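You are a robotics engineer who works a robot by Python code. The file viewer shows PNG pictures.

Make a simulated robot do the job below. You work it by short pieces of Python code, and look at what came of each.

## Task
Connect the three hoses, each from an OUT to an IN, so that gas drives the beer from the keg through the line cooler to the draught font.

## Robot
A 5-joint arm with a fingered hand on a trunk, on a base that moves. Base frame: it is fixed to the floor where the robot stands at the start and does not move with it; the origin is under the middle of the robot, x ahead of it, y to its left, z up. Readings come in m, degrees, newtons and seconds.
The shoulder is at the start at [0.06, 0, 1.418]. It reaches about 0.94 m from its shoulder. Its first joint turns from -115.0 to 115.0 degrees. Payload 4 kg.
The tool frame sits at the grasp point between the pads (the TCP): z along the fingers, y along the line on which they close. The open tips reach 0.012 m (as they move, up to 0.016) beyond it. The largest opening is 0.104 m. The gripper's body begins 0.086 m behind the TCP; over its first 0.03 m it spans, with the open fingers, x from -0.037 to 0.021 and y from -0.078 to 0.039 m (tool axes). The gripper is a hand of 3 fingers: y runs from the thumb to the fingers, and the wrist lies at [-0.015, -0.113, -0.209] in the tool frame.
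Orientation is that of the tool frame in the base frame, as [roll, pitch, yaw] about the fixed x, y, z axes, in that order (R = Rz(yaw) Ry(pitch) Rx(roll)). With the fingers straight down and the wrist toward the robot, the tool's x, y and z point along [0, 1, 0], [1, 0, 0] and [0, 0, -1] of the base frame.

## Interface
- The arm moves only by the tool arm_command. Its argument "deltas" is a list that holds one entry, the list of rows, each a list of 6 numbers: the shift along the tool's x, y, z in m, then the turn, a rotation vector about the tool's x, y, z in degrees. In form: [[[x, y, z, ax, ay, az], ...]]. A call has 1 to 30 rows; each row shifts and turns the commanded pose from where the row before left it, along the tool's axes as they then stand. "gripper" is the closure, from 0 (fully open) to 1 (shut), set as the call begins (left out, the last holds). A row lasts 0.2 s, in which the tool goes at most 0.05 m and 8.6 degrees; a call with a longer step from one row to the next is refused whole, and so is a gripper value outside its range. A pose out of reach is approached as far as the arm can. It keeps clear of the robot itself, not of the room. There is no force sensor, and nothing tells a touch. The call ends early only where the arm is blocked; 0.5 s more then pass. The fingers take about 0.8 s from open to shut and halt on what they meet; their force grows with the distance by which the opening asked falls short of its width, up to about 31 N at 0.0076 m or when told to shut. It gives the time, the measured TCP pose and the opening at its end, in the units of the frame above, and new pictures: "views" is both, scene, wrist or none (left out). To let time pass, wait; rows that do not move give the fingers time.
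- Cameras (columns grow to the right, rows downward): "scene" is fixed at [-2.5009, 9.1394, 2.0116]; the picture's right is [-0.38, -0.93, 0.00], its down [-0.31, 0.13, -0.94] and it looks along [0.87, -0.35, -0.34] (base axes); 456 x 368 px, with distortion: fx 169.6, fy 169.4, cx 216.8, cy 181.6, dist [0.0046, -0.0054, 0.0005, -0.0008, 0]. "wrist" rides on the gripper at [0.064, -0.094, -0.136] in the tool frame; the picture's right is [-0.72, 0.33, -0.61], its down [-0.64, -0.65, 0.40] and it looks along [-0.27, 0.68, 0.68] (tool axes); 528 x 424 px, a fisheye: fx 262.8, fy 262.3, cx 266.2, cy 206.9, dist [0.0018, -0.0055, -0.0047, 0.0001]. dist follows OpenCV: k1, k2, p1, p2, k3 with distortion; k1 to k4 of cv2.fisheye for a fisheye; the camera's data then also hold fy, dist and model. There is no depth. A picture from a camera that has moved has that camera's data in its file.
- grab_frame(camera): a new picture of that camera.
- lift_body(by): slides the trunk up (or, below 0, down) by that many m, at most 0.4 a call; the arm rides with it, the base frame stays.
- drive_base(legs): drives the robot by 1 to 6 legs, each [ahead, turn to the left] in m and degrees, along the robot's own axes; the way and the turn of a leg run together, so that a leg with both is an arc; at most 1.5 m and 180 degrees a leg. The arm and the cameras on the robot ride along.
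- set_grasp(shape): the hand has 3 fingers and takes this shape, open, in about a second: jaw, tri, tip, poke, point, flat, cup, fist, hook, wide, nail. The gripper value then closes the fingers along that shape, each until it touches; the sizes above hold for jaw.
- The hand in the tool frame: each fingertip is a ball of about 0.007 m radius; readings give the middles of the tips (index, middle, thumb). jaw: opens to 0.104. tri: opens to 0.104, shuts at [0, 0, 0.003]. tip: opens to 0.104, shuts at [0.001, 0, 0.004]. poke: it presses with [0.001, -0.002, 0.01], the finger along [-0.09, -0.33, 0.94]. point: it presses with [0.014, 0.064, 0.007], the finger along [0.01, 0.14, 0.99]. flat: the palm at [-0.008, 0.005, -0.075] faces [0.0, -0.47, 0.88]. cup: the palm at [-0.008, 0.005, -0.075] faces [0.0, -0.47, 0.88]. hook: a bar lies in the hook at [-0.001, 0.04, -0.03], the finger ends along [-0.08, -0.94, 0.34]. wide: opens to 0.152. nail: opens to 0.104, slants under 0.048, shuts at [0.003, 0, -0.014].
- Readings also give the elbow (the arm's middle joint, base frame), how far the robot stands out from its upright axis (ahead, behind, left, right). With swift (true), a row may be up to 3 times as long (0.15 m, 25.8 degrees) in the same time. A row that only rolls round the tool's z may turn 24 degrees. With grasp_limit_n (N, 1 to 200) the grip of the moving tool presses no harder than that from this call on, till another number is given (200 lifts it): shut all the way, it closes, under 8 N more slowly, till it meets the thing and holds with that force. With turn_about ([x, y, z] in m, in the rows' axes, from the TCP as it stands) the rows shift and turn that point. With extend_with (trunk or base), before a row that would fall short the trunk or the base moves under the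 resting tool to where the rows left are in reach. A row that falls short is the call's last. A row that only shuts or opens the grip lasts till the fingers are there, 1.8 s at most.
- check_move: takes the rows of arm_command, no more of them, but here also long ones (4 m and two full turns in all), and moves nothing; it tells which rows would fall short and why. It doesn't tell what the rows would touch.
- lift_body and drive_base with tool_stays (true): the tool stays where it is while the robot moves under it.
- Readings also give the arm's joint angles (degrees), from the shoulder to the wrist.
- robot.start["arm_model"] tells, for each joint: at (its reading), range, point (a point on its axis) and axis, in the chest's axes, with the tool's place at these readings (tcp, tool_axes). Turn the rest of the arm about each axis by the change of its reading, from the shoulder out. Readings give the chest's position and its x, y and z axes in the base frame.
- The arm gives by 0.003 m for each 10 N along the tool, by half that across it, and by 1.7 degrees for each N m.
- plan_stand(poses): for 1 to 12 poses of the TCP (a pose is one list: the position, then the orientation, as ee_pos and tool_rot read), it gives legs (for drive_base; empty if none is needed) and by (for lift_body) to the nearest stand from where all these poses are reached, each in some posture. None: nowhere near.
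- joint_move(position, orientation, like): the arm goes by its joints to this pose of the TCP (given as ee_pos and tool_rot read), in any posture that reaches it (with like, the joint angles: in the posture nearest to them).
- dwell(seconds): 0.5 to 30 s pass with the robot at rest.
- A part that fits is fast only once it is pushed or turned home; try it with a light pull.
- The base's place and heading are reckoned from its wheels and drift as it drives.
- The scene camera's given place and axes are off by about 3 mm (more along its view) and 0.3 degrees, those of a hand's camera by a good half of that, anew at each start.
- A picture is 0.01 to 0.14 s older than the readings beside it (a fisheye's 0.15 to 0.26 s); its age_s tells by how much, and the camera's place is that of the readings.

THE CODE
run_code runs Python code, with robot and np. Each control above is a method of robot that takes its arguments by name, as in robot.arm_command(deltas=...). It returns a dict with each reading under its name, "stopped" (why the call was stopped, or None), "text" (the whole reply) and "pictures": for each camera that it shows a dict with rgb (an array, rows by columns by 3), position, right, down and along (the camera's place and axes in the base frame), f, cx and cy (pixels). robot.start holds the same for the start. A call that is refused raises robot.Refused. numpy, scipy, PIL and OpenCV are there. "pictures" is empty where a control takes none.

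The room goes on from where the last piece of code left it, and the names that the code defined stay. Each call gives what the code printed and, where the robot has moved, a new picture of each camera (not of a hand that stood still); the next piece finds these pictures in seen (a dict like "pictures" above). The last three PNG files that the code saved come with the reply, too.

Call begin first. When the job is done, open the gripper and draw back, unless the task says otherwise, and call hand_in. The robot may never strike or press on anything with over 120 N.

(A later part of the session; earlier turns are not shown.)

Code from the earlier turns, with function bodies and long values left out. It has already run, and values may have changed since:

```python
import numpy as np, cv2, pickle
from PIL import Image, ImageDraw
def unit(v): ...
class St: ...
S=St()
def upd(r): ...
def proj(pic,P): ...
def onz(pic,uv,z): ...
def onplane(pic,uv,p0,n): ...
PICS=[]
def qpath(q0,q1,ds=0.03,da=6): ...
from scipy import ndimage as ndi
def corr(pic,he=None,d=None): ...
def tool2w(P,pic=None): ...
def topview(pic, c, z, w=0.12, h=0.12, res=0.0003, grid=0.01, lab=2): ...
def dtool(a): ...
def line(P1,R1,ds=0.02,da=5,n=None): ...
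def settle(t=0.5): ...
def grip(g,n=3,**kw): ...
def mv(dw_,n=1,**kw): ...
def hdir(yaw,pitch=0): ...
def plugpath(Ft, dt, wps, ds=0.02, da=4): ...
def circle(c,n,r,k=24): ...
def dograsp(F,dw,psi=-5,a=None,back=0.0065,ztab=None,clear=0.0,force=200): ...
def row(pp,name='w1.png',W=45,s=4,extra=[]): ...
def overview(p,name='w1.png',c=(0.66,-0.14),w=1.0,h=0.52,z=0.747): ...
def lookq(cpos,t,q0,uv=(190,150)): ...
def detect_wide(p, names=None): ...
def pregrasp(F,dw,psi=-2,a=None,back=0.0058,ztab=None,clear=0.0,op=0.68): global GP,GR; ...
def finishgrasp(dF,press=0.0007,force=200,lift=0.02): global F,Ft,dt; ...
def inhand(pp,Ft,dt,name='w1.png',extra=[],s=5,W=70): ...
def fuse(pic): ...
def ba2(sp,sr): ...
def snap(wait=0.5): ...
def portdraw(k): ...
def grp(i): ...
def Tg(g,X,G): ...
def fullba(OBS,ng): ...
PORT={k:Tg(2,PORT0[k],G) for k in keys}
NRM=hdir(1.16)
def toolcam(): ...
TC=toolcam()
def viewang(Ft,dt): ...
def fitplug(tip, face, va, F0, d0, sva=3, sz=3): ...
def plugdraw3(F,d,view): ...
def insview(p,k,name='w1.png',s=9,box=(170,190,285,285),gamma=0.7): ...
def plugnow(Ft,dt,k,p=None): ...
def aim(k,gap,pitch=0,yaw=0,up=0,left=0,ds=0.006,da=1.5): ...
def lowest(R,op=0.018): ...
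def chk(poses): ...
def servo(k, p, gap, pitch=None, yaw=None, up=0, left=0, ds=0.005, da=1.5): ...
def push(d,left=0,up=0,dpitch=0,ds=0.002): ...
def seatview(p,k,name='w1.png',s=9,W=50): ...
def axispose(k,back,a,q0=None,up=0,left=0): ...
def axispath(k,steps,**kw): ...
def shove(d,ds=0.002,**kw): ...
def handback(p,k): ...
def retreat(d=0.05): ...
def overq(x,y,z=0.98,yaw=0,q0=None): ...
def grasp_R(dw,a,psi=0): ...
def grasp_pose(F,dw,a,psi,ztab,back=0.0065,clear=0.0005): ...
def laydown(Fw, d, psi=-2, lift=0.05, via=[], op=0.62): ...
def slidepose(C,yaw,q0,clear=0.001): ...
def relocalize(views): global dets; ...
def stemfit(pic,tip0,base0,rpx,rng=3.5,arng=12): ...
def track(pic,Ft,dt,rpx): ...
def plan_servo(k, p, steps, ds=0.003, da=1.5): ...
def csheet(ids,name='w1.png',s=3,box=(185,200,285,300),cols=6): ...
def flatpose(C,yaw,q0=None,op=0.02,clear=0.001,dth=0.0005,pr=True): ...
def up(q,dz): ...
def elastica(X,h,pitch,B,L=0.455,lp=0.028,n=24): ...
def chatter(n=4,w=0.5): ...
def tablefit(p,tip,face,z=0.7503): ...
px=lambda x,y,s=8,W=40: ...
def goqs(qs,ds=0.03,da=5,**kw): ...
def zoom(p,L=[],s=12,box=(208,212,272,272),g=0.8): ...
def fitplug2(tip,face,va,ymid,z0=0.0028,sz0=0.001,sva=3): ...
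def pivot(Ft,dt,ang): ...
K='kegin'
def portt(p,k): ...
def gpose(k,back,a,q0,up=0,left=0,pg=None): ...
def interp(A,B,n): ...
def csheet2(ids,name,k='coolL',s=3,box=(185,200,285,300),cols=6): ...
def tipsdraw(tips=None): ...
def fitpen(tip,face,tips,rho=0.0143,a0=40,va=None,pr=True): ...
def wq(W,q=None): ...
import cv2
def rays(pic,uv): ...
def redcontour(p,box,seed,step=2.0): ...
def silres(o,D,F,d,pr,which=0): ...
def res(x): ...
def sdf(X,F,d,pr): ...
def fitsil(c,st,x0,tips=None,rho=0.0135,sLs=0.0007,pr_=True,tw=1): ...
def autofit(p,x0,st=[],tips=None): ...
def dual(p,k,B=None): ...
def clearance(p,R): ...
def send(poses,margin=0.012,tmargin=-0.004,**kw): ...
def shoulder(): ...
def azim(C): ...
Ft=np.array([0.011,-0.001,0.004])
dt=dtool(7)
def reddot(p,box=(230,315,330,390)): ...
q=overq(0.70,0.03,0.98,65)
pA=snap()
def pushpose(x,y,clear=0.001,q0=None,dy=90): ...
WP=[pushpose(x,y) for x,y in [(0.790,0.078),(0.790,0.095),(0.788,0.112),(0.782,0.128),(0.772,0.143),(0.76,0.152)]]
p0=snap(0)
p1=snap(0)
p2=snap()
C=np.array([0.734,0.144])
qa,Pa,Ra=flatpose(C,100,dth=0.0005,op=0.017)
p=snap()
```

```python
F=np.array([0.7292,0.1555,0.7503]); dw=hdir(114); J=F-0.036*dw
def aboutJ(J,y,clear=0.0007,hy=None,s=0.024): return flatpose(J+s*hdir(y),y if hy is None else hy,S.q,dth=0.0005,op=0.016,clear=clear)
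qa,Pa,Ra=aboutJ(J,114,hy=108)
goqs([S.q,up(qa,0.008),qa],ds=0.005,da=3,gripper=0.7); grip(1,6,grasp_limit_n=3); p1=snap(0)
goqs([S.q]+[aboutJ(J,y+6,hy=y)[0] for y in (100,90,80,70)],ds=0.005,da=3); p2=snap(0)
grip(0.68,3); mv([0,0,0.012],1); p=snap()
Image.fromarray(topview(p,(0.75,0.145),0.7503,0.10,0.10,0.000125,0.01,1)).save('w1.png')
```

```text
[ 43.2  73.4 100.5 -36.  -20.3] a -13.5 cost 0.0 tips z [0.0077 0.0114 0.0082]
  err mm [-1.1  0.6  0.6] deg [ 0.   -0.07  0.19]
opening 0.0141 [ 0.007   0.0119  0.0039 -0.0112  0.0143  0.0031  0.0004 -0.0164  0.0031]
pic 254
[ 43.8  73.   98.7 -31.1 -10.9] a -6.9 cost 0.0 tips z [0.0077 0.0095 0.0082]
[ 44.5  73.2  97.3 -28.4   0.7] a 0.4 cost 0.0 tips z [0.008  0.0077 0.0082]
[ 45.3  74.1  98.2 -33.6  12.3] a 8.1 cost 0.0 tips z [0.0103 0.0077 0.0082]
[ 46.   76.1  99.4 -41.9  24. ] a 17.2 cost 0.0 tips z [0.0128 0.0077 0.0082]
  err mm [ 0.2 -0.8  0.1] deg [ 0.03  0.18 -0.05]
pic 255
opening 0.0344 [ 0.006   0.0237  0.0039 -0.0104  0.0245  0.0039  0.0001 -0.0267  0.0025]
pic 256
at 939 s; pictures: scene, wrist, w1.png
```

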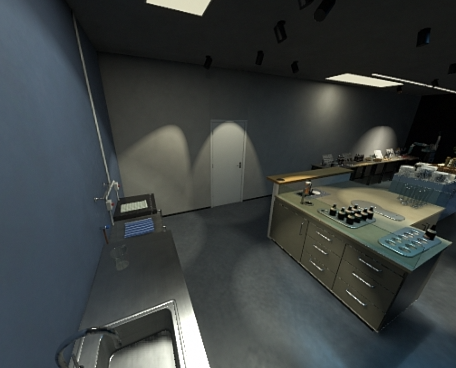

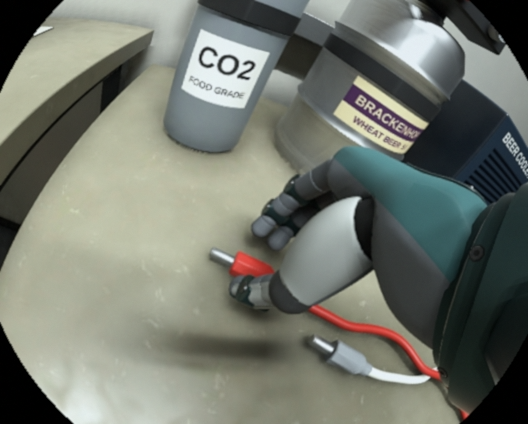

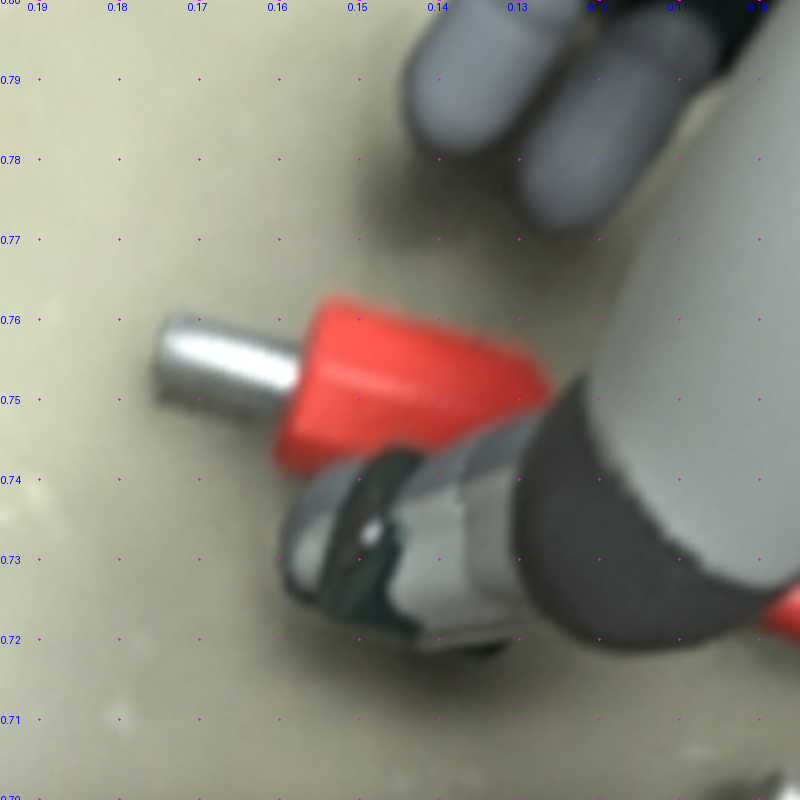

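```python
def takeplug(F,yaw,a_end=5,force=15,back=0.012,clear=0.0006,op=0.72):
    global Ft,dt
    F=np.array([F[0],F[1],0.7503]); dw=hdir(yaw); C=F-back*dw; J=F-0.036*dw; az=azim(C)
    qa,Pa,Ra=flatpose(C,yaw,S.q,dth=0.0005,op=0.017,clear=0.0005)
    goqs([S.q,up(qa,0.006)],ds=0.008,da=3,gripper=op); send(line(Pa,Ra,ds=0.003)); r=settle(); print('tips z',tool2w(r['fingertips'])[:,2])
    grip(1,6,grasp_limit_n=3); p1=snap(0)
    y1=az+88.7-a_end/0.75; n=max(1,int(abs(y1-yaw)/6)+1)
    qs=[S.q]+[flatpose(J+(0.036-back)*hdir(y),y,S.q,dth=0.0003,op=0.016,clear=clear,pr=(y==y1))[0] for y in np.linspace(yaw,y1,n+1)[1:]]
    goqs(qs,ds=0.004,da=2.5); r=settle(); print('tips z',tool2w(r['fingertips'])[:,2])
    grip(1,4,grasp_limit_n=force); p2=snap(0); mv([0,0,0.02],2); p3=snap(0); print(S.op,np.array(S.r['fingertips']).ravel())
    Ft=np.array([0.011,-0.0015,0.004]); dt=dtool(7); row([p1,p2,p3],W=40,s=7); return p3
p3=takeplug((0.7522,0.1572),75.5)
```

```text
[ 45.7  74.9  98.3 -36.3  17.5] a 11.9 cost 0.0 tips z [0.0111 0.0075 0.008 ]
  err mm [-0.4 -0.7  0.1] deg [ 0.04 -0.21  0.09]
  err mm [1.2 0.4 0.5] deg [ 0.16 -0.14  0.11]
tips z [0.7536 0.7502 0.7504]
opening 0.0122 [ 0.0055  0.0137  0.0033 -0.0114  0.0128  0.0039 -0.0008 -0.016   0.003 ]
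pic 257
[ 45.   73.9  97.6 -31.5   7.6] a 4.9 cost 0.0 tips z [0.0092 0.0076 0.0079]
  err mm [-1.1  0.5 -0.1] deg [ 0.13  0.32 -0.19]
tips z [0.7514 0.7493 0.7503]
opening 0.0114 [ 0.0045  0.0132  0.0039 -0.0097  0.013   0.0038  0.0014 -0.0141  0.0033]
pic 258
pic 259
0.0114 [ 0.0045  0.0132  0.0039 -0.0097  0.013   0.0038  0.0001 -0.0145  0.0023]
at 946 s; pictures: scene, wrist, w1.png
```

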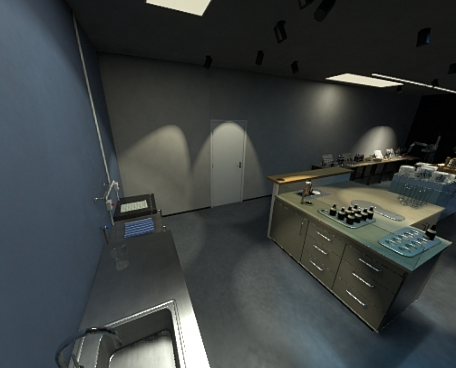

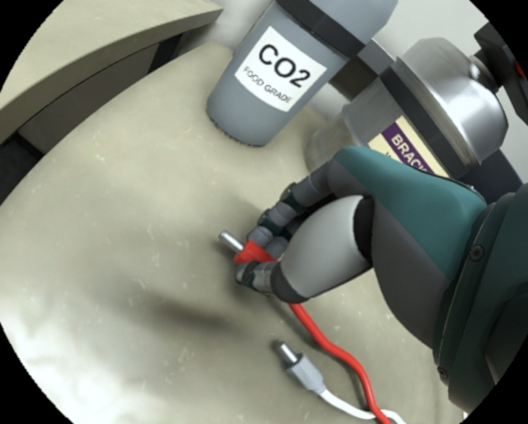

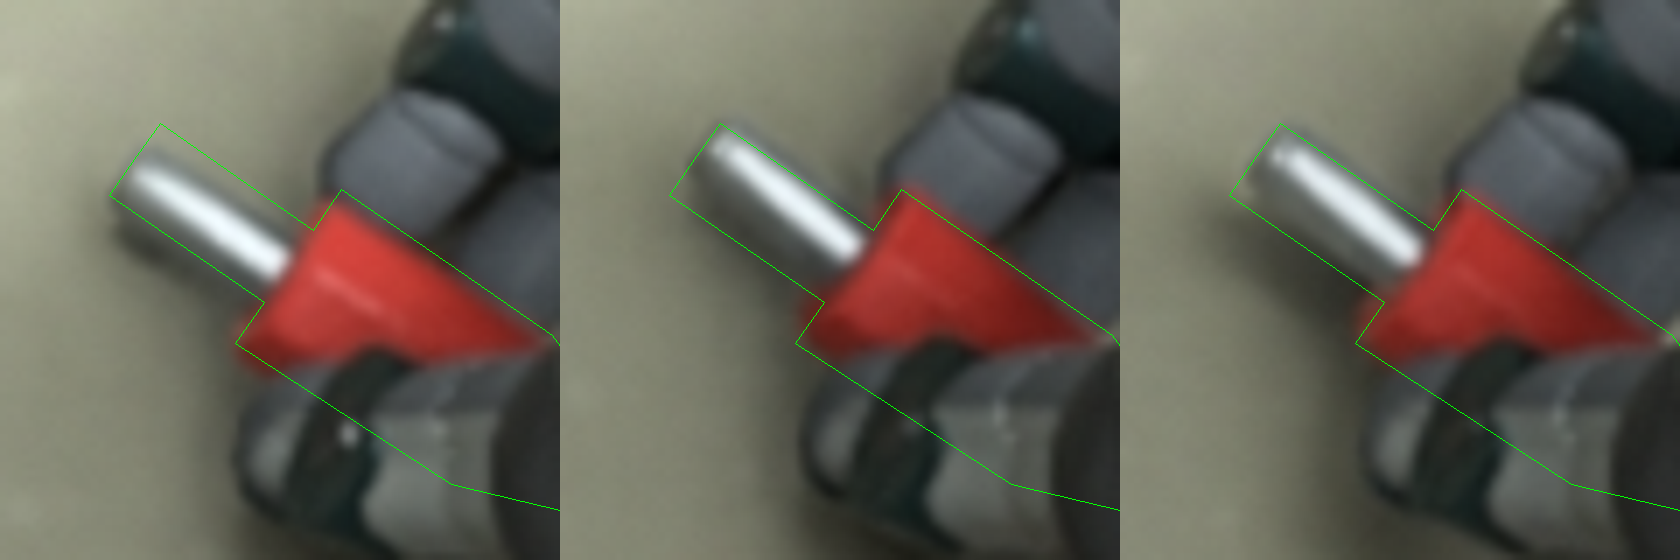

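```python
Ft=np.array([0.0105,-0.0008,0.0035]); dt=dtool(5)
QS=wq([((0.75,0.19,0.88),68,15),((0.74,0.235,1.0),60,28),((0.735,0.25,1.07),52,34),((0.79,0.14,1.08),25,28),((0.818,0.065,1.04),5,12),((0.824,0.056,1.0215),1.5,2)]); print(np.round(QS,1))
poses=sum([qpath(a,b,0.025,5) for a,b in zip(QS[:-1],QS[1:])],[]); print(len(poses),np.min([clearance(*x) for x in poses],0))
goqs(QS[:4],ds=0.025,da=5); pa=snap(0); print(S.op)
assert S.op>0.008
goqs([S.q]+QS[4:],ds=0.02,da=4); p1=snap(0); print(S.op,np.array(S.r['fingertips']).ravel()); plugnow(Ft,dt,K,p1)
B4=(188,195,278,275)
def dual(p,k,B=None,s=9):
    B=B or B4; Image.fromarray(np.hstack([zoom(p,[],s,B,0.7),zoom(p,plugdraw3(Ft,dt,TC['position'])+portt(p,k),s,B,0.7)])).save('w1.png'); print(proj(TC,Ft+0.018*dt),proj(TC,Ft),viewang(Ft,dt))
dual(p1,K)
```

```text
[[ 45.   70.6 100.2 -30.4   7.8]
 [ 42.9  54.7 112.2 -28.5  31. ]
 [ 38.6  37.2 124.  -28.6  47.7]
 [ 37.   26.4 127.1 -21.6  57.8]
 [ 48.1  29.  112.1   3.5  68.4]
 [ 54.6  41.4  90.4  31.7  78.8]
 [ 55.2  49.   77.4  47.5  81.3]]
28 [0.0452 0.0416]
  err mm [ 0.1 -0.  -1.4] deg [-0.36  0.3   0.28]
pic 260
0.0114
  err mm [0.1 0.6 0.9] deg [ 0.02 -0.26 -0.35]
pic 261
0.0114 [ 0.0058  0.0128  0.004  -0.0115  0.012   0.0037  0.0001 -0.0145  0.0023]
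tip rel port mm: along -18.9 left 1.0 up 2.2  yaw -0.3 pitch 2.3
[220.5972 233.4362] [242.2083 249.0973] 13.28380139421892
at 954 s; pictures: scene, wrist, w1.png
```

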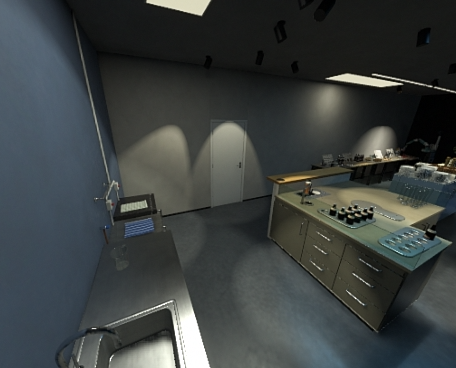

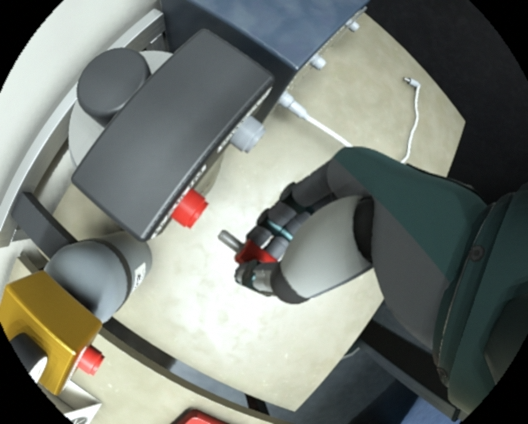

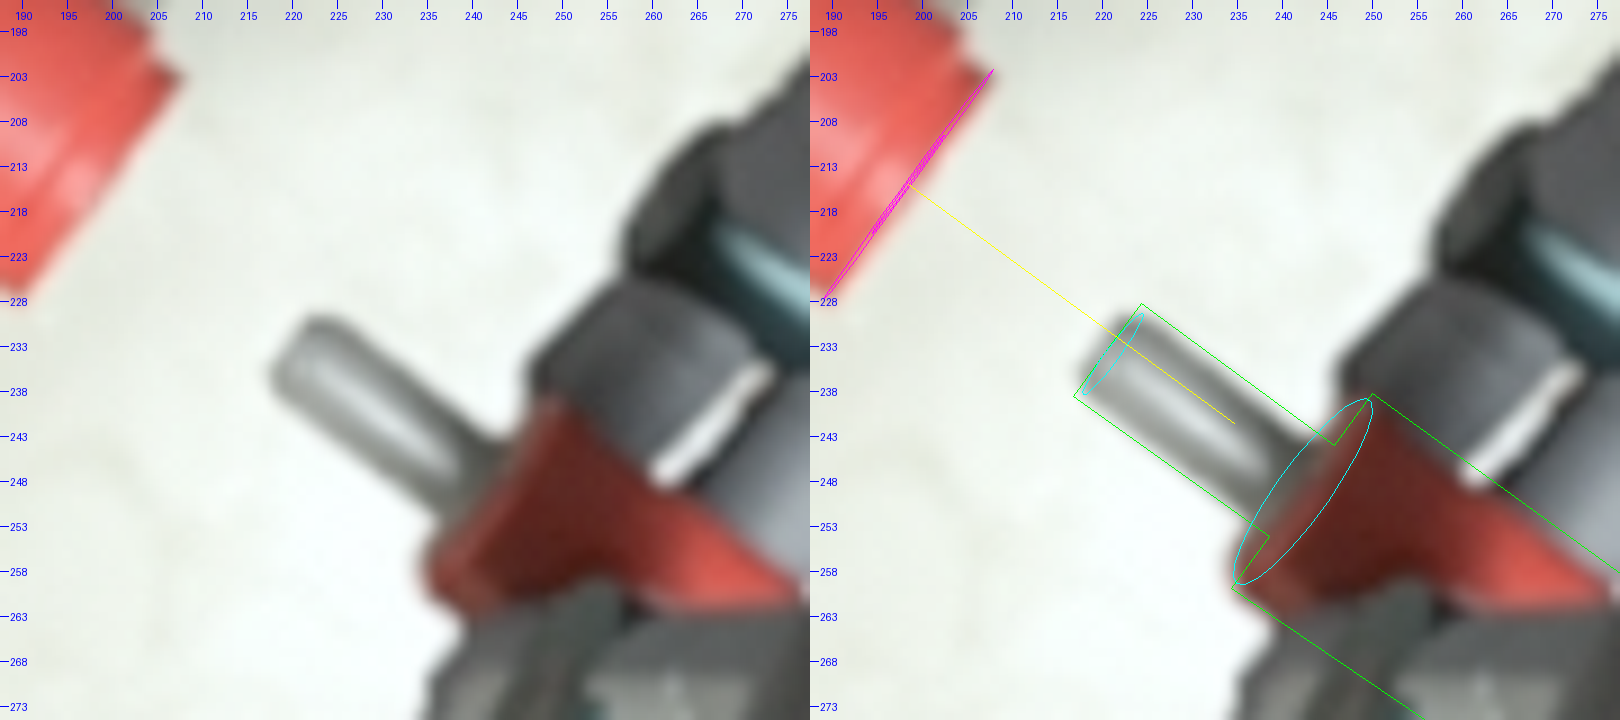

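```python
obs=[]
for i in (233,235,236,202,196):
    p=corr(fuse(PICS[i])); u=proj(p,PORT[K])
    a=np.array(p['rgb']).astype(float)[...,0]; x0,y0=np.round(u).astype(int); w=ndi.gaussian_filter(a[y0-7:y0+8,x0-7:x0+8],0.6); m=np.clip((w.min()+0.5*(np.median(w)-w.min()))-w,0,None)
    cy,cx=ndi.center_of_mass(m); v=np.array([x0-7+cx,y0-7+cy]); X=onplane(p,v,PORT[K],NRM); print(i,u.round(1),v.round(1),'offset mm',((X-PORT[K])*1000).round(1))
Fn,dn=fitplug2(np.array([220.5,233.6]),np.array([241.9,249.6]),14,-0.001,z0=0.0028)
assert np.linalg.norm(Fn-Ft)<0.002 and dn@dt>0.995
Ft,dt=Fn,dn
send(plan_servo(K,p1,[(0.004,1,0,0,-0.0004)],ds=0.005,da=2)); p2=snap(0); plugnow(Ft,dt,K,p2); print(S.op); dual(p2,K)
```

```text
233 [ 76.  118.4] [ 77.1 119.5] offset mm [-0.   0.4 -1.2]
235 [189.7 253.9] [190.2 254.5] offset mm [-0.   0.6 -0.3]
236 [227.6 255.9] [229.3 257.1] offset mm [-0.   0.3 -1.4]
202 [185.5 194.3] [185.7 196. ] offset mm [-0.   0.6 -2.2]
196 [389.6 157.3] [396.6 150.9] offset mm [  0.3 -10.3  10.3]
F [10.5 -1.2  3.6] rot y,z [-4.   0.2] view 14.0 res [ 0.   0.1  0.  -0.2  0.   0.1  0.1 -0.2]
  err mm [0.1 0.5 0.6] deg [ 0.09 -0.1   0.38]
pic 262
tip rel port mm: along -3.8 left 0.6 up -0.2  yaw 0.4 pitch 1.1
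0.0114
[220.5102 233.6366] [241.9089 249.5346] 14.023217379352742
at 955 s; pictures: scene, wrist, w1.png
```

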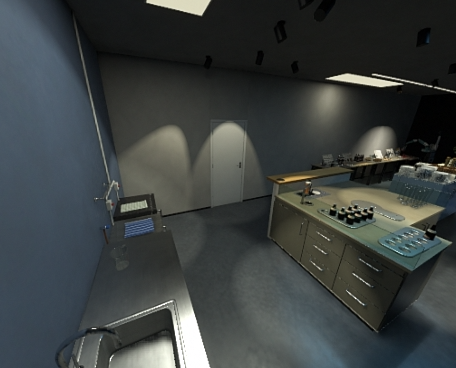

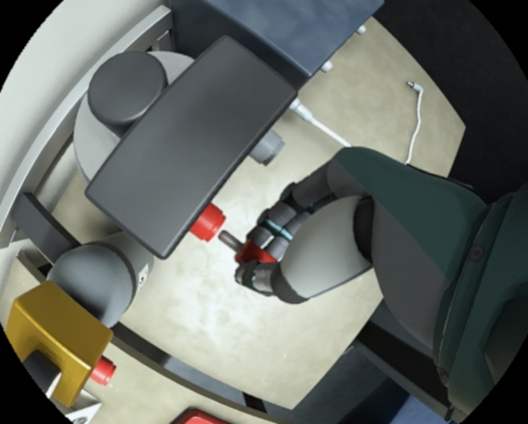

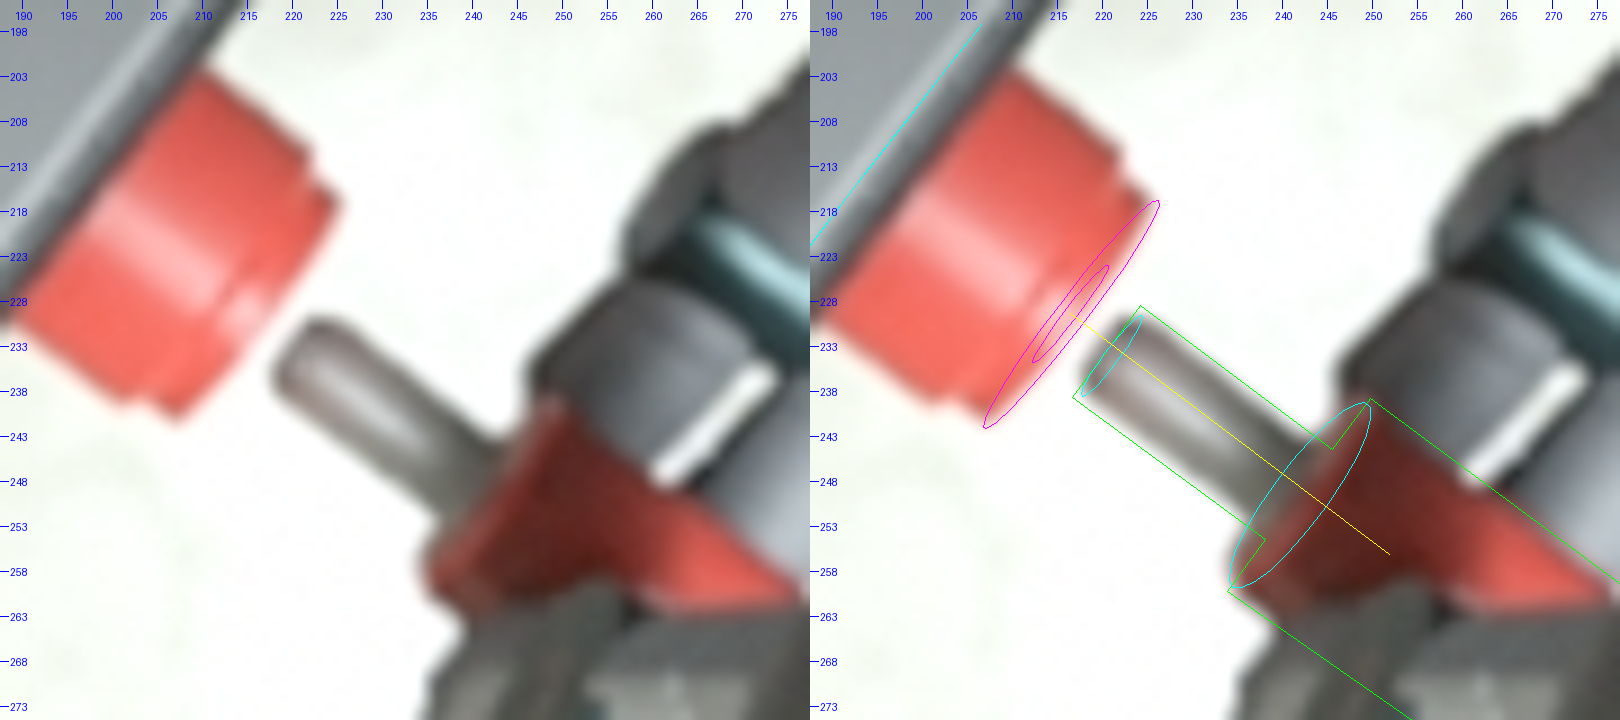

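```python
def push(d,left=0,up=0,ds=0.002,margin=0.002):
    side=np.cross([0,0,1],NRM); d0=S.R@dt; tip=S.p+S.R@(Ft+0.018*dt)+NRM*d+side*left+[0,0,up]
    poses,qs=plugpath(Ft,dt,[(tip-0.018*d0,d0)],ds=ds,da=1); print('clearance',clearance(*poses[-1])[0].round(4)); return send(poses,margin=margin)
for k_ in ('kegin','kegout','gasout'): PORT[k_][2]-=0.0008
push(0.002,-0.0004,-0.0007); push(0.008); p3=snap(0); plugnow(Ft,dt,K,p3); print(S.op,np.array(S.r['fingertips']).ravel()); dual(p3,K)
```

```text
clearance 0.0252
  err mm [-0.9 -0.2 -1. ] deg [ 0.03  0.1  -0.01]
clearance 0.018
  err mm [-3.8 -0.3 -0.4] deg [0.01 0.3  0.1 ]
pic 263
tip rel port mm: along 1.3 left -0.0 up -1.2  yaw 0.5 pitch 0.7
0.0113 [ 0.0058  0.0128  0.004  -0.0104  0.0132  0.0042 -0.0024 -0.0136  0.0026]
[220.5102 233.6366] [241.9089 249.5346] 14.023217379352742
at 957 s; pictures: scene, wrist, w1.png
```

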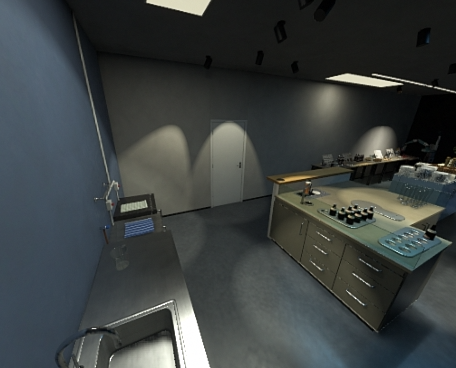

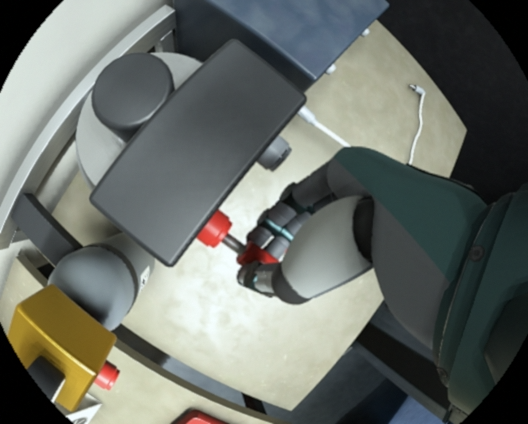

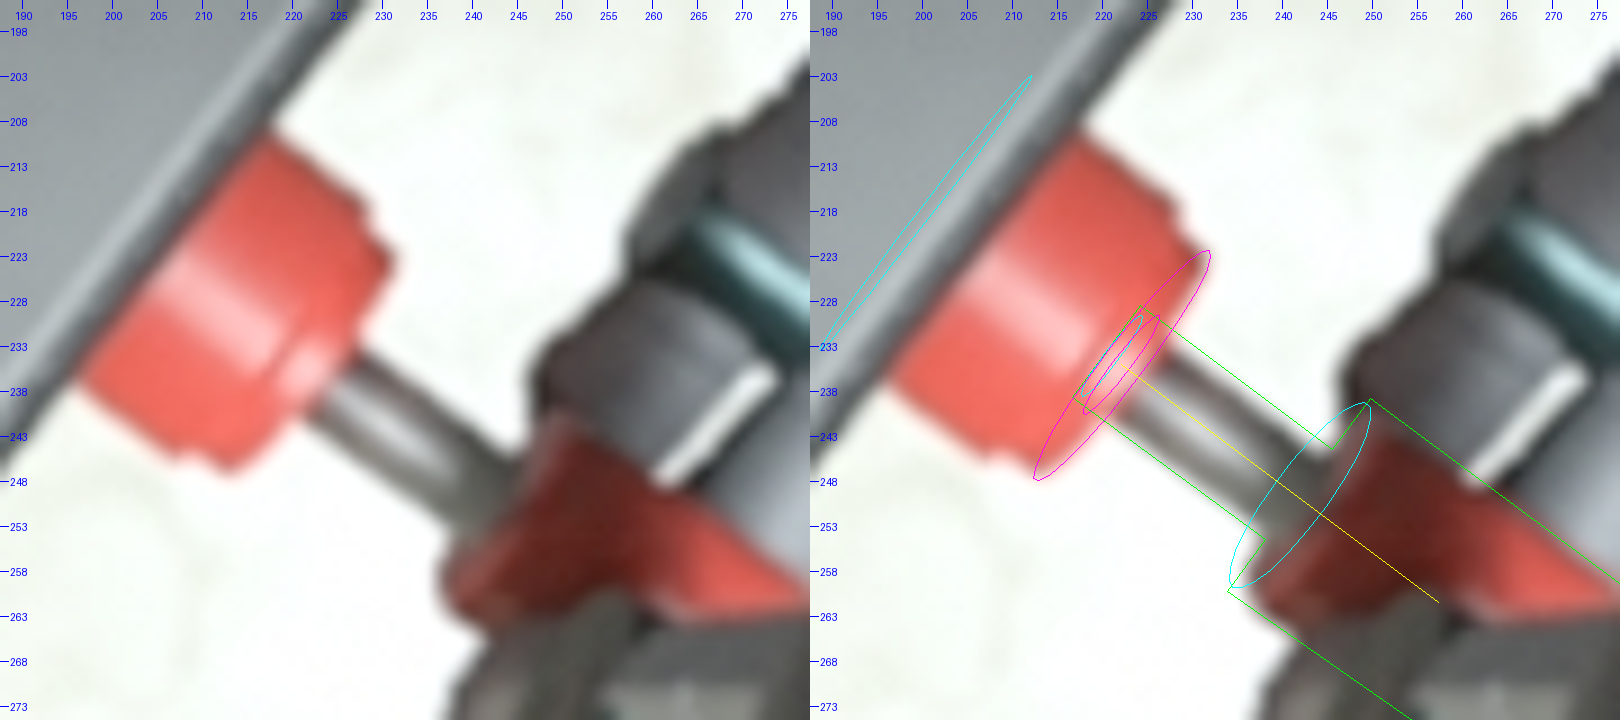

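```python
SIDE=np.cross([0,0,1],NRM)
mv(-NRM*0.0075,2); mv([0,0,0.0016],1); pa=snap(0.5); plugnow(Ft,dt,K,pa)
mv(NRM*0.005,3); pb=snap(0); plugnow(Ft,dt,K,pb); print(S.op,np.array(S.r['fingertips']).ravel())
def multi(pp,k,B=(203,208,268,273),s=9,name='w1.png'): Image.fromarray(np.hstack([zoom(p,plugdraw3(Ft,dt,TC['position'])[:]+portt(p,k),s,B,0.7) for p in pp])).save(name)
multi([p3,pa,pb],K)
```

```text
pic 264
tip rel port mm: along -1.6 left 1.3 up 1.6  yaw 0.4 pitch 1.0
pic 265
tip rel port mm: along 0.8 left 0.0 up -0.7  yaw 0.4 pitch 0.9
0.0104 [ 0.0063  0.0133  0.0034 -0.0106  0.0117  0.0029 -0.0001 -0.0142  0.0033]
at 960 s; pictures: scene, wrist, w1.png
```

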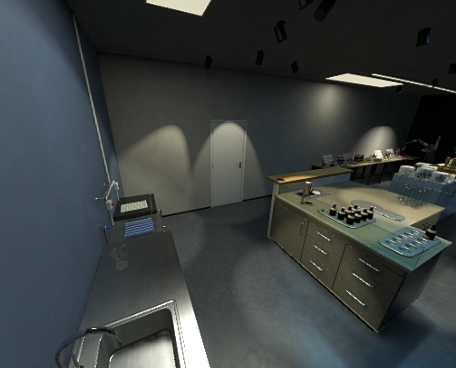

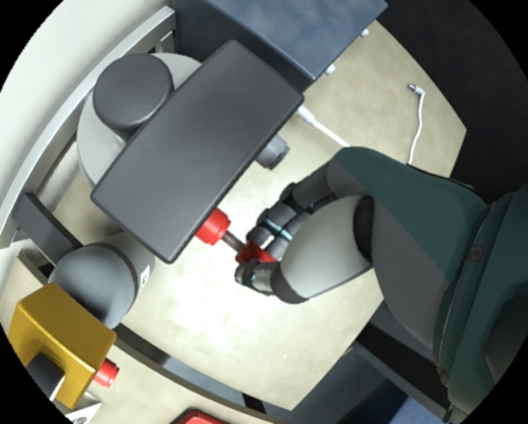

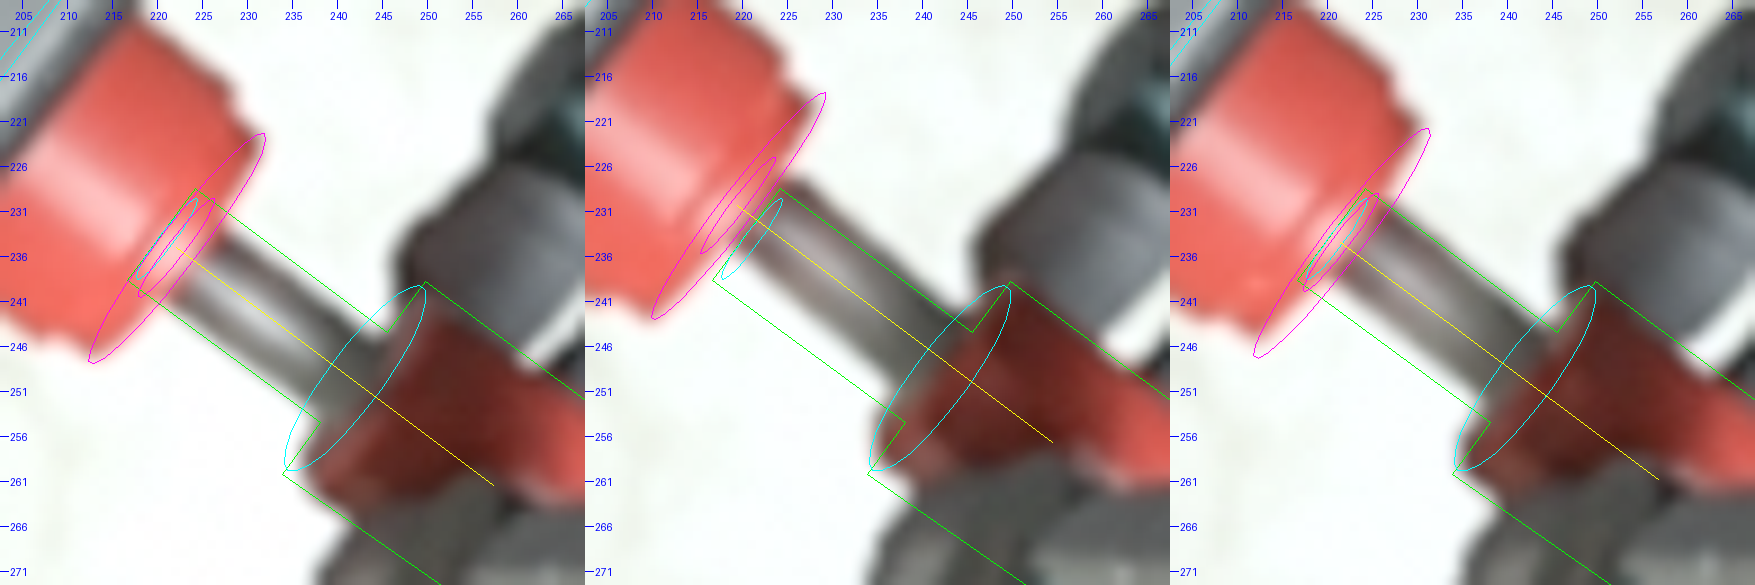

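```python
def shift(pa,pb,box,R=9,ch=None):
    f=lambda p: cv2.resize(np.array(p['rgb']).astype(np.float32),None,fx=4,fy=4,interpolation=cv2.INTER_CUBIC)
    A=f(pa)[box[1]*4:box[3]*4,box[0]*4:box[2]*4]; B=f(pb)[(box[1]-R)*4:(box[3]+R)*4,(box[0]-R)*4:(box[2]+R)*4]
    m=cv2.matchTemplate(B,A,cv2.TM_CCOEFF_NORMED); y,x=np.unravel_index(m.argmax(),m.shape); return np.array([x/4-R,y/4-R]),m.max()
AXI=unit(np.array([0.8,0.6])); LAT=np.array([-0.6,0.8])
def gapchange(pa,pb,sb=(200,212,226,246),fb=(233,243,250,263)):
    s,c1=shift(pa,pb,sb); f,c2=shift(pa,pb,fb,5)
    print('socket moved along %.1f lat %.1f | plug along %.1f lat %.1f | deeper by %.1f mm  (%.2f %.2f)'%(s@AXI/1.55,s@LAT/1.55,f@AXI/1.55,f@LAT/1.55,(s-f)@AXI/1.55,c1,c2)); return (s-f)@AXI/1.55
gapchange(pb,p3); gapchange(pb,pa)
pp=[pb]
for i in range(4):
    mv([0,0,-0.0007]+SIDE*(0.0003 if i<2 else 0),1); p=snap(0); pp.append(p); g=gapchange(pb,p); plugnow(Ft,dt,K,p)
    if g>0.9: break
multi(pp[-3:],K)
```

```text
socket moved along 1.5 lat 0.9 | plug along 1.2 lat 0.5 | deeper by 0.3 mm  (0.99 0.97)
socket moved along -2.4 lat -0.5 | plug along -0.8 lat -0.8 | deeper by -1.5 mm  (0.97 0.99)
pic 266
socket moved along 0.6 lat 0.5 | plug along 0.8 lat 0.2 | deeper by -0.2 mm  (1.00 0.99)
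tip rel port mm: along 0.8 left 0.1 up -0.8  yaw 0.4 pitch 0.9
pic 267
socket moved along 0.6 lat 0.5 | plug along 0.5 lat 0.2 | deeper by 0.1 mm  (1.00 0.99)
tip rel port mm: along 0.8 left 0.5 up -1.2  yaw 0.4 pitch 0.9
pic 268
socket moved along 0.8 lat 0.2 | plug along 0.7 lat 0.1 | deeper by 0.1 mm  (1.00 0.99)
tip rel port mm: along 0.3 left 0.4 up -1.2  yaw 0.4 pitch 0.9
pic 269
socket moved along 0.7 lat 0.5 | plug along 0.5 lat 0.2 | deeper by 0.2 mm  (1.00 0.98)
tip rel port mm: along 0.8 left 0.5 up -2.0  yaw 0.5 pitch 0.9
at 961 s; pictures: scene, wrist, w1.png
```

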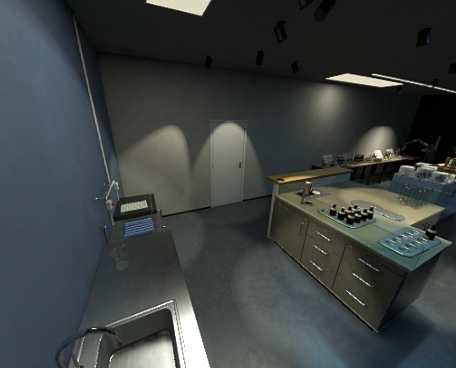

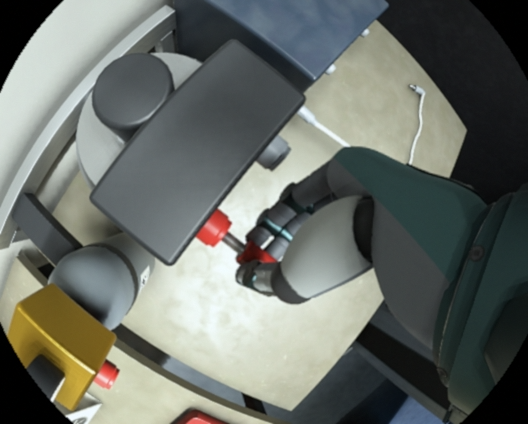

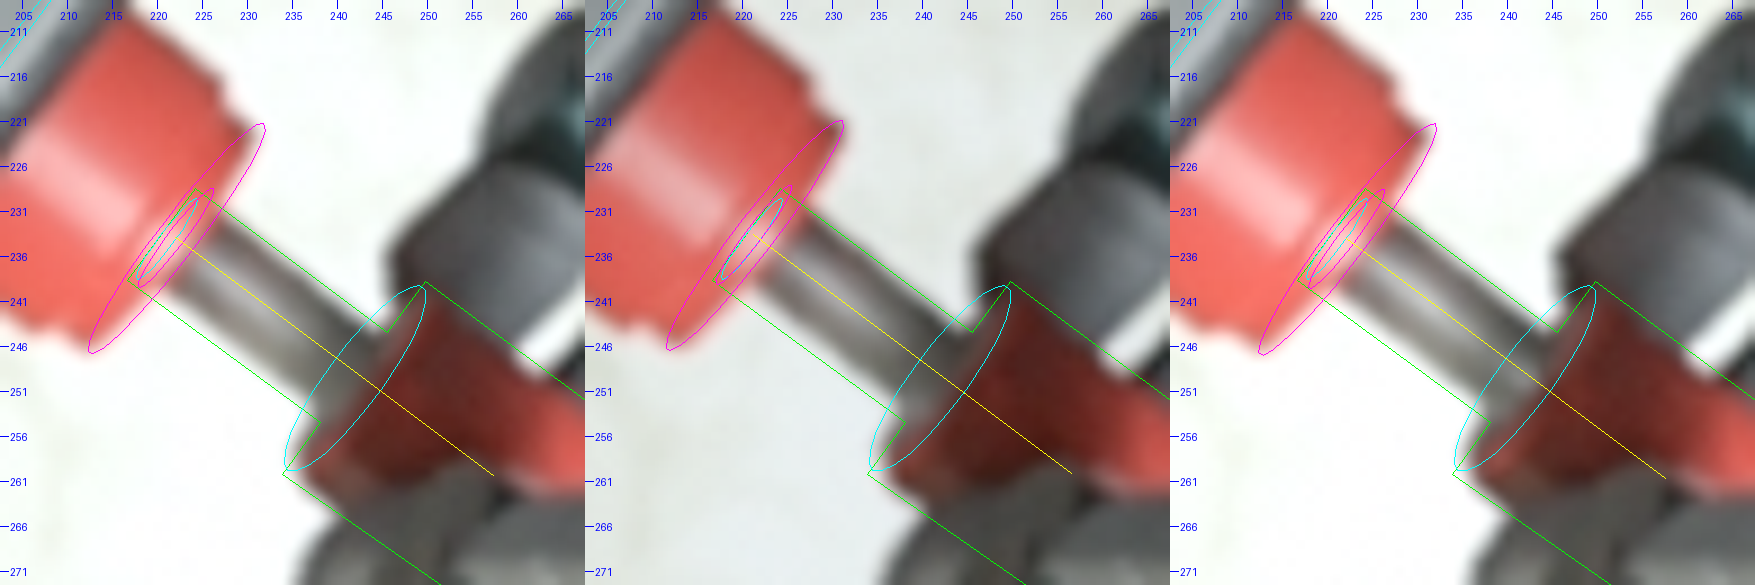

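```python
mv(-NRM*0.006+[0,0,0.002],2); pa=snap(0.5); plugnow(Ft,dt,K,pa); print(S.op,np.array(S.r['fingertips']).ravel())
ps=corr(fuse(PICS[258])); 
for nm,i in (('lifted',259),('at port',262)): print(nm,'plug shift px',shift(ps,PICS[i],(236,240,256,258),4))
for u in ((220.5,233.6),(241.9,249.6)):
    X=onz(ps,np.array(u),0.7503); print('table-based',((X-ps['tp'])@ps['tR']*1000).round(1))
print('used',((Ft+0.018*dt)*1000).round(1),(Ft*1000).round(1)); print('up in tool',S.R[2].round(2))
B=(206,218,266,268)
Image.fromarray(np.hstack([zoom(x,plugdraw3(Ft,dt,TC['position']),10,B,0.6) for x in (ps,PICS[262],pa)])).save('w1.png')
```

```text
pic 270
tip rel port mm: along -2.5 left 1.6 up 0.5  yaw 0.4 pitch 1.1
0.0104 [ 0.0063  0.0133  0.0034 -0.0106  0.012   0.0038  0.0011 -0.0142  0.0022]
lifted plug shift px (array([0.  , 0.75]), np.float32(0.9932122))
at port plug shift px (array([ 4., -4.]), np.float32(0.6390245))
table-based [28.3 -0.6  5.6]
table-based [10.4 -1.   4. ]
used [28.5 -1.1  4.9] [10.5 -1.2  3.6]
up in tool [ 0.08 -0.59 -0.8 ]
at 963 s; pictures: scene, wrist, w1.png
```

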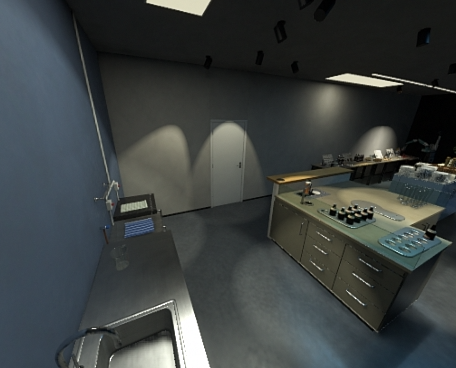

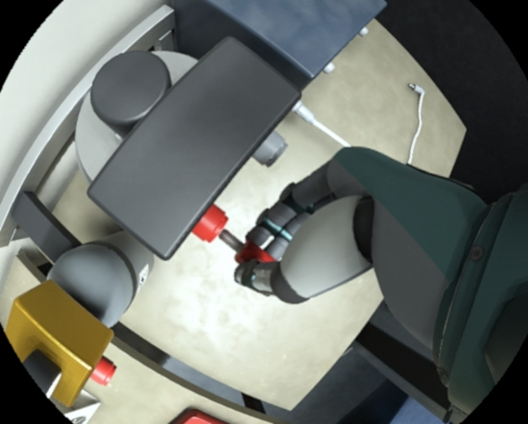

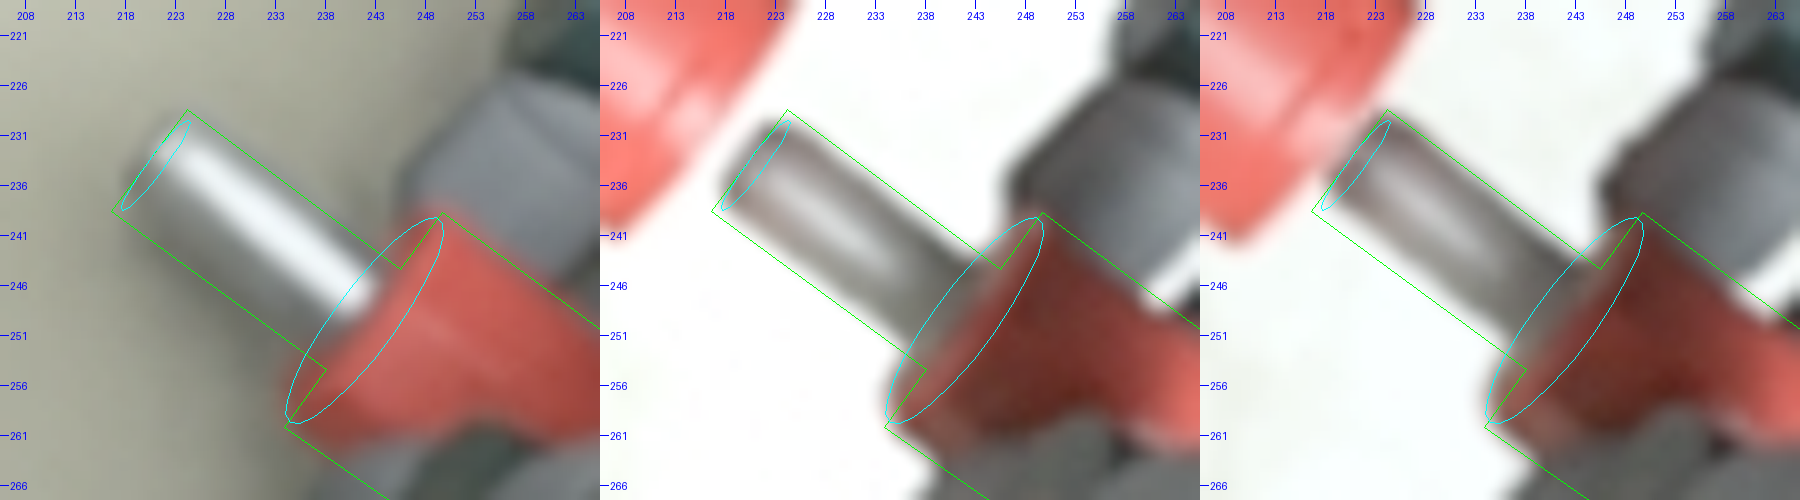

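```python
for k_ in ('kegin','kegout','gasout'): PORT[k_][2]+=0.0006
Ft=np.array([0.0104,-0.0008,0.0038]); dt=unit(np.array([0.0283,-0.0003,0.0052])-Ft)
mv(np.array([0,0,0.0012])-SIDE*0.0006,1); pa=snap(0.5); plugnow(Ft,dt,K,pa)
mv(NRM*0.0045,3); pb=snap(0.5); plugnow(Ft,dt,K,pb); gapchange(pa,pb,sb=(196,208,222,241)); multi([pa,pb],K,s=11)
```

```text
pic 271
tip rel port mm: along -2.9 left -0.2 up -0.1  yaw -0.5 pitch -0.2
pic 272
tip rel port mm: along 0.6 left 0.1 up -0.5  yaw -0.4 pitch -0.3
socket moved along 3.8 lat 0.2 | plug along 0.9 lat 0.1 | deeper by 2.9 mm  (0.94 0.99)
at 965 s; pictures: scene, wrist, w1.png
```

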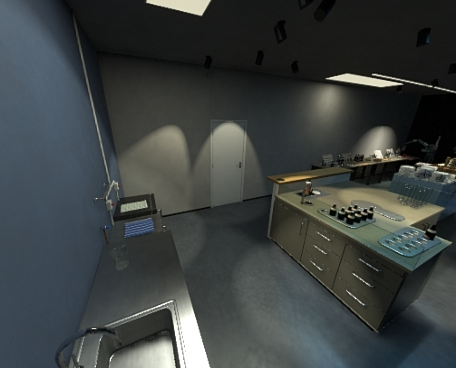

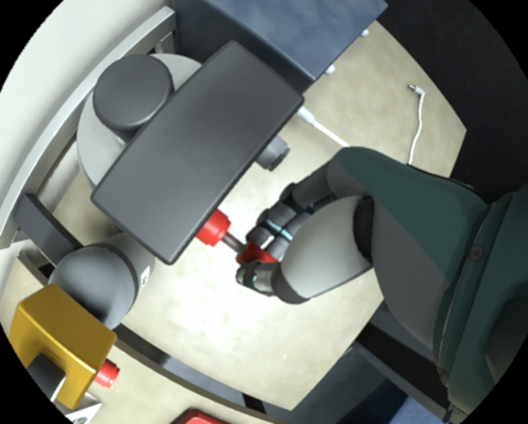

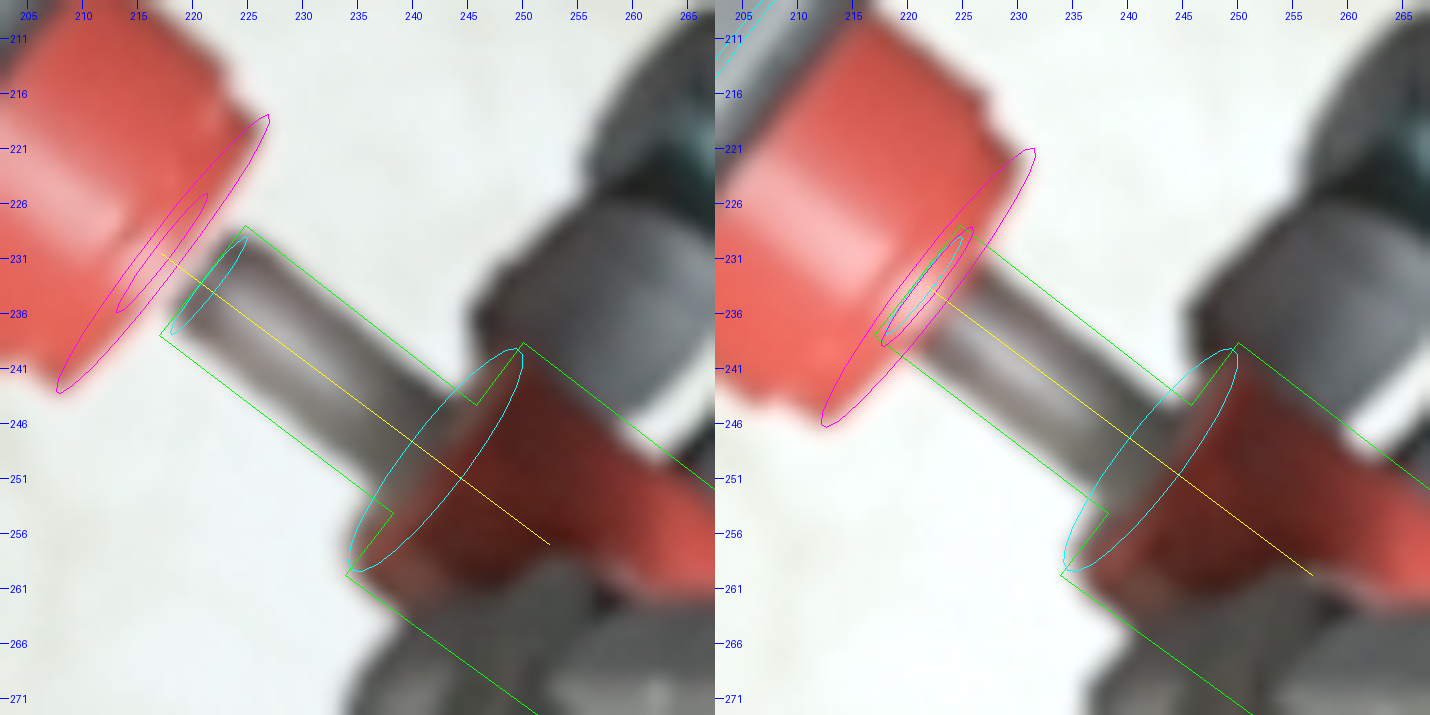

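```python
pcont=pb; pp=[]
for i in range(3):
    mv(-NRM*0.003,1); mv([0,0,0.0013],1); mv(NRM*(0.0035 if i==0 else 0.003),2); p=snap(0.5); pp.append(p); plugnow(Ft,dt,K,p); g=gapchange(pcont,p)
    if g>0.9: break
multi(pp,K); print(S.op)
```

```text
pic 273
tip rel port mm: along -0.2 left 0.6 up 1.7  yaw -0.4 pitch -0.2
socket moved along 0.3 lat -0.4 | plug along -0.2 lat -0.0 | deeper by 0.5 mm  (0.99 1.00)
pic 274
tip rel port mm: along 0.7 left 0.6 up 2.2  yaw -0.4 pitch -0.2
socket moved along 0.7 lat -0.7 | plug along -0.3 lat -0.2 | deeper by 1.0 mm  (0.98 0.99)
0.0106
at 970 s; pictures: scene, wrist, w1.png
```

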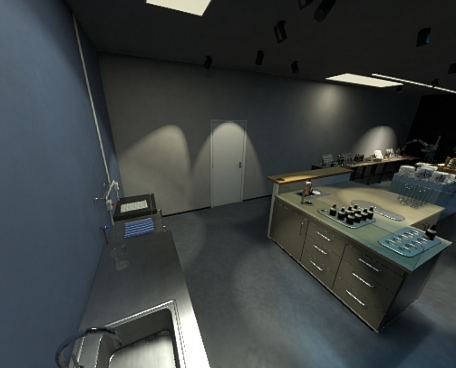

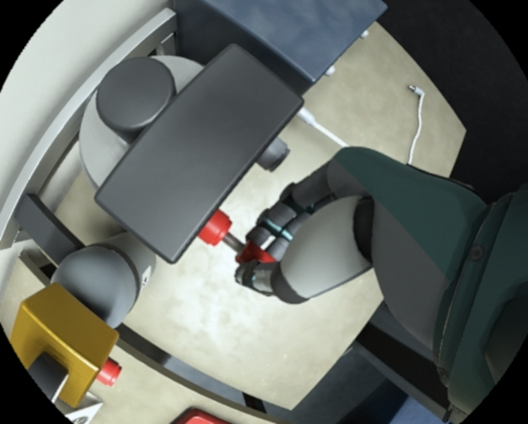

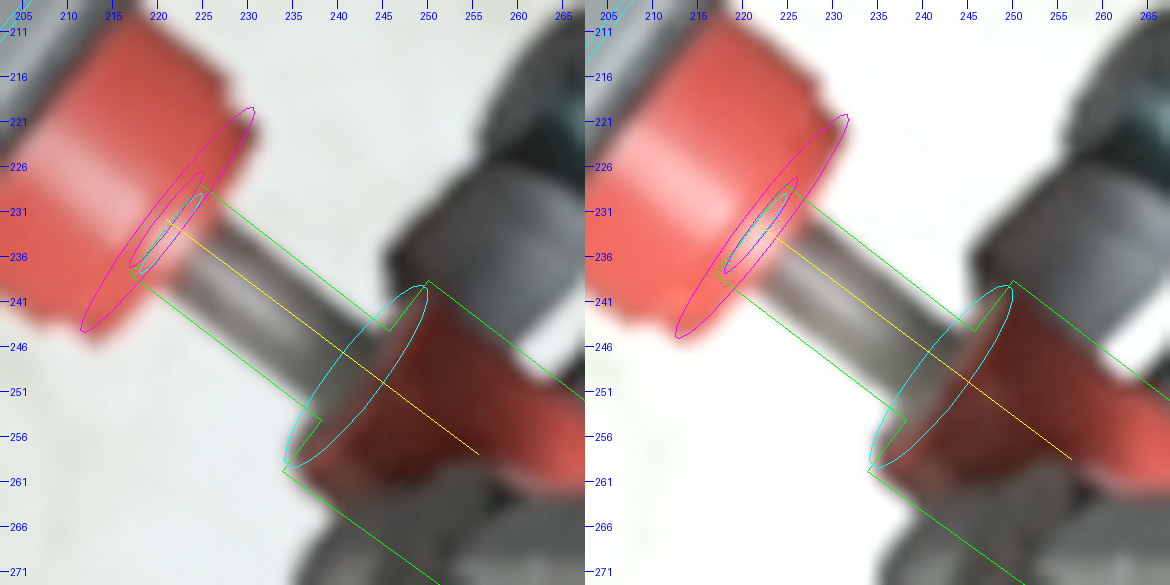

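```python
mv(-NRM*0.001+np.array([0,0,0.0008])-SIDE*0.0006,1); mv(NRM*0.004,3); p=snap(0.5); plugnow(Ft,dt,K,p); g=gapchange(pcont,p); print(S.op,np.array(S.r['fingertips']).ravel()); dual(p,K,(203,208,273,273),11)
```

```text
pic 275
tip rel port mm: along 4.2 left 0.2 up 3.6  yaw -0.5 pitch -0.2
socket moved along 4.0 lat -0.4 | plug along -0.1 lat 0.1 | deeper by 4.1 mm  (0.95 0.99)
0.0112 [ 0.0046  0.0128  0.0035 -0.0111  0.0123  0.0042 -0.0003 -0.0148  0.0021]
[220.9364 233.0464] [242.0772 249.311 ] 12.850100177045924
at 972 s; pictures: scene, wrist, w1.png
```

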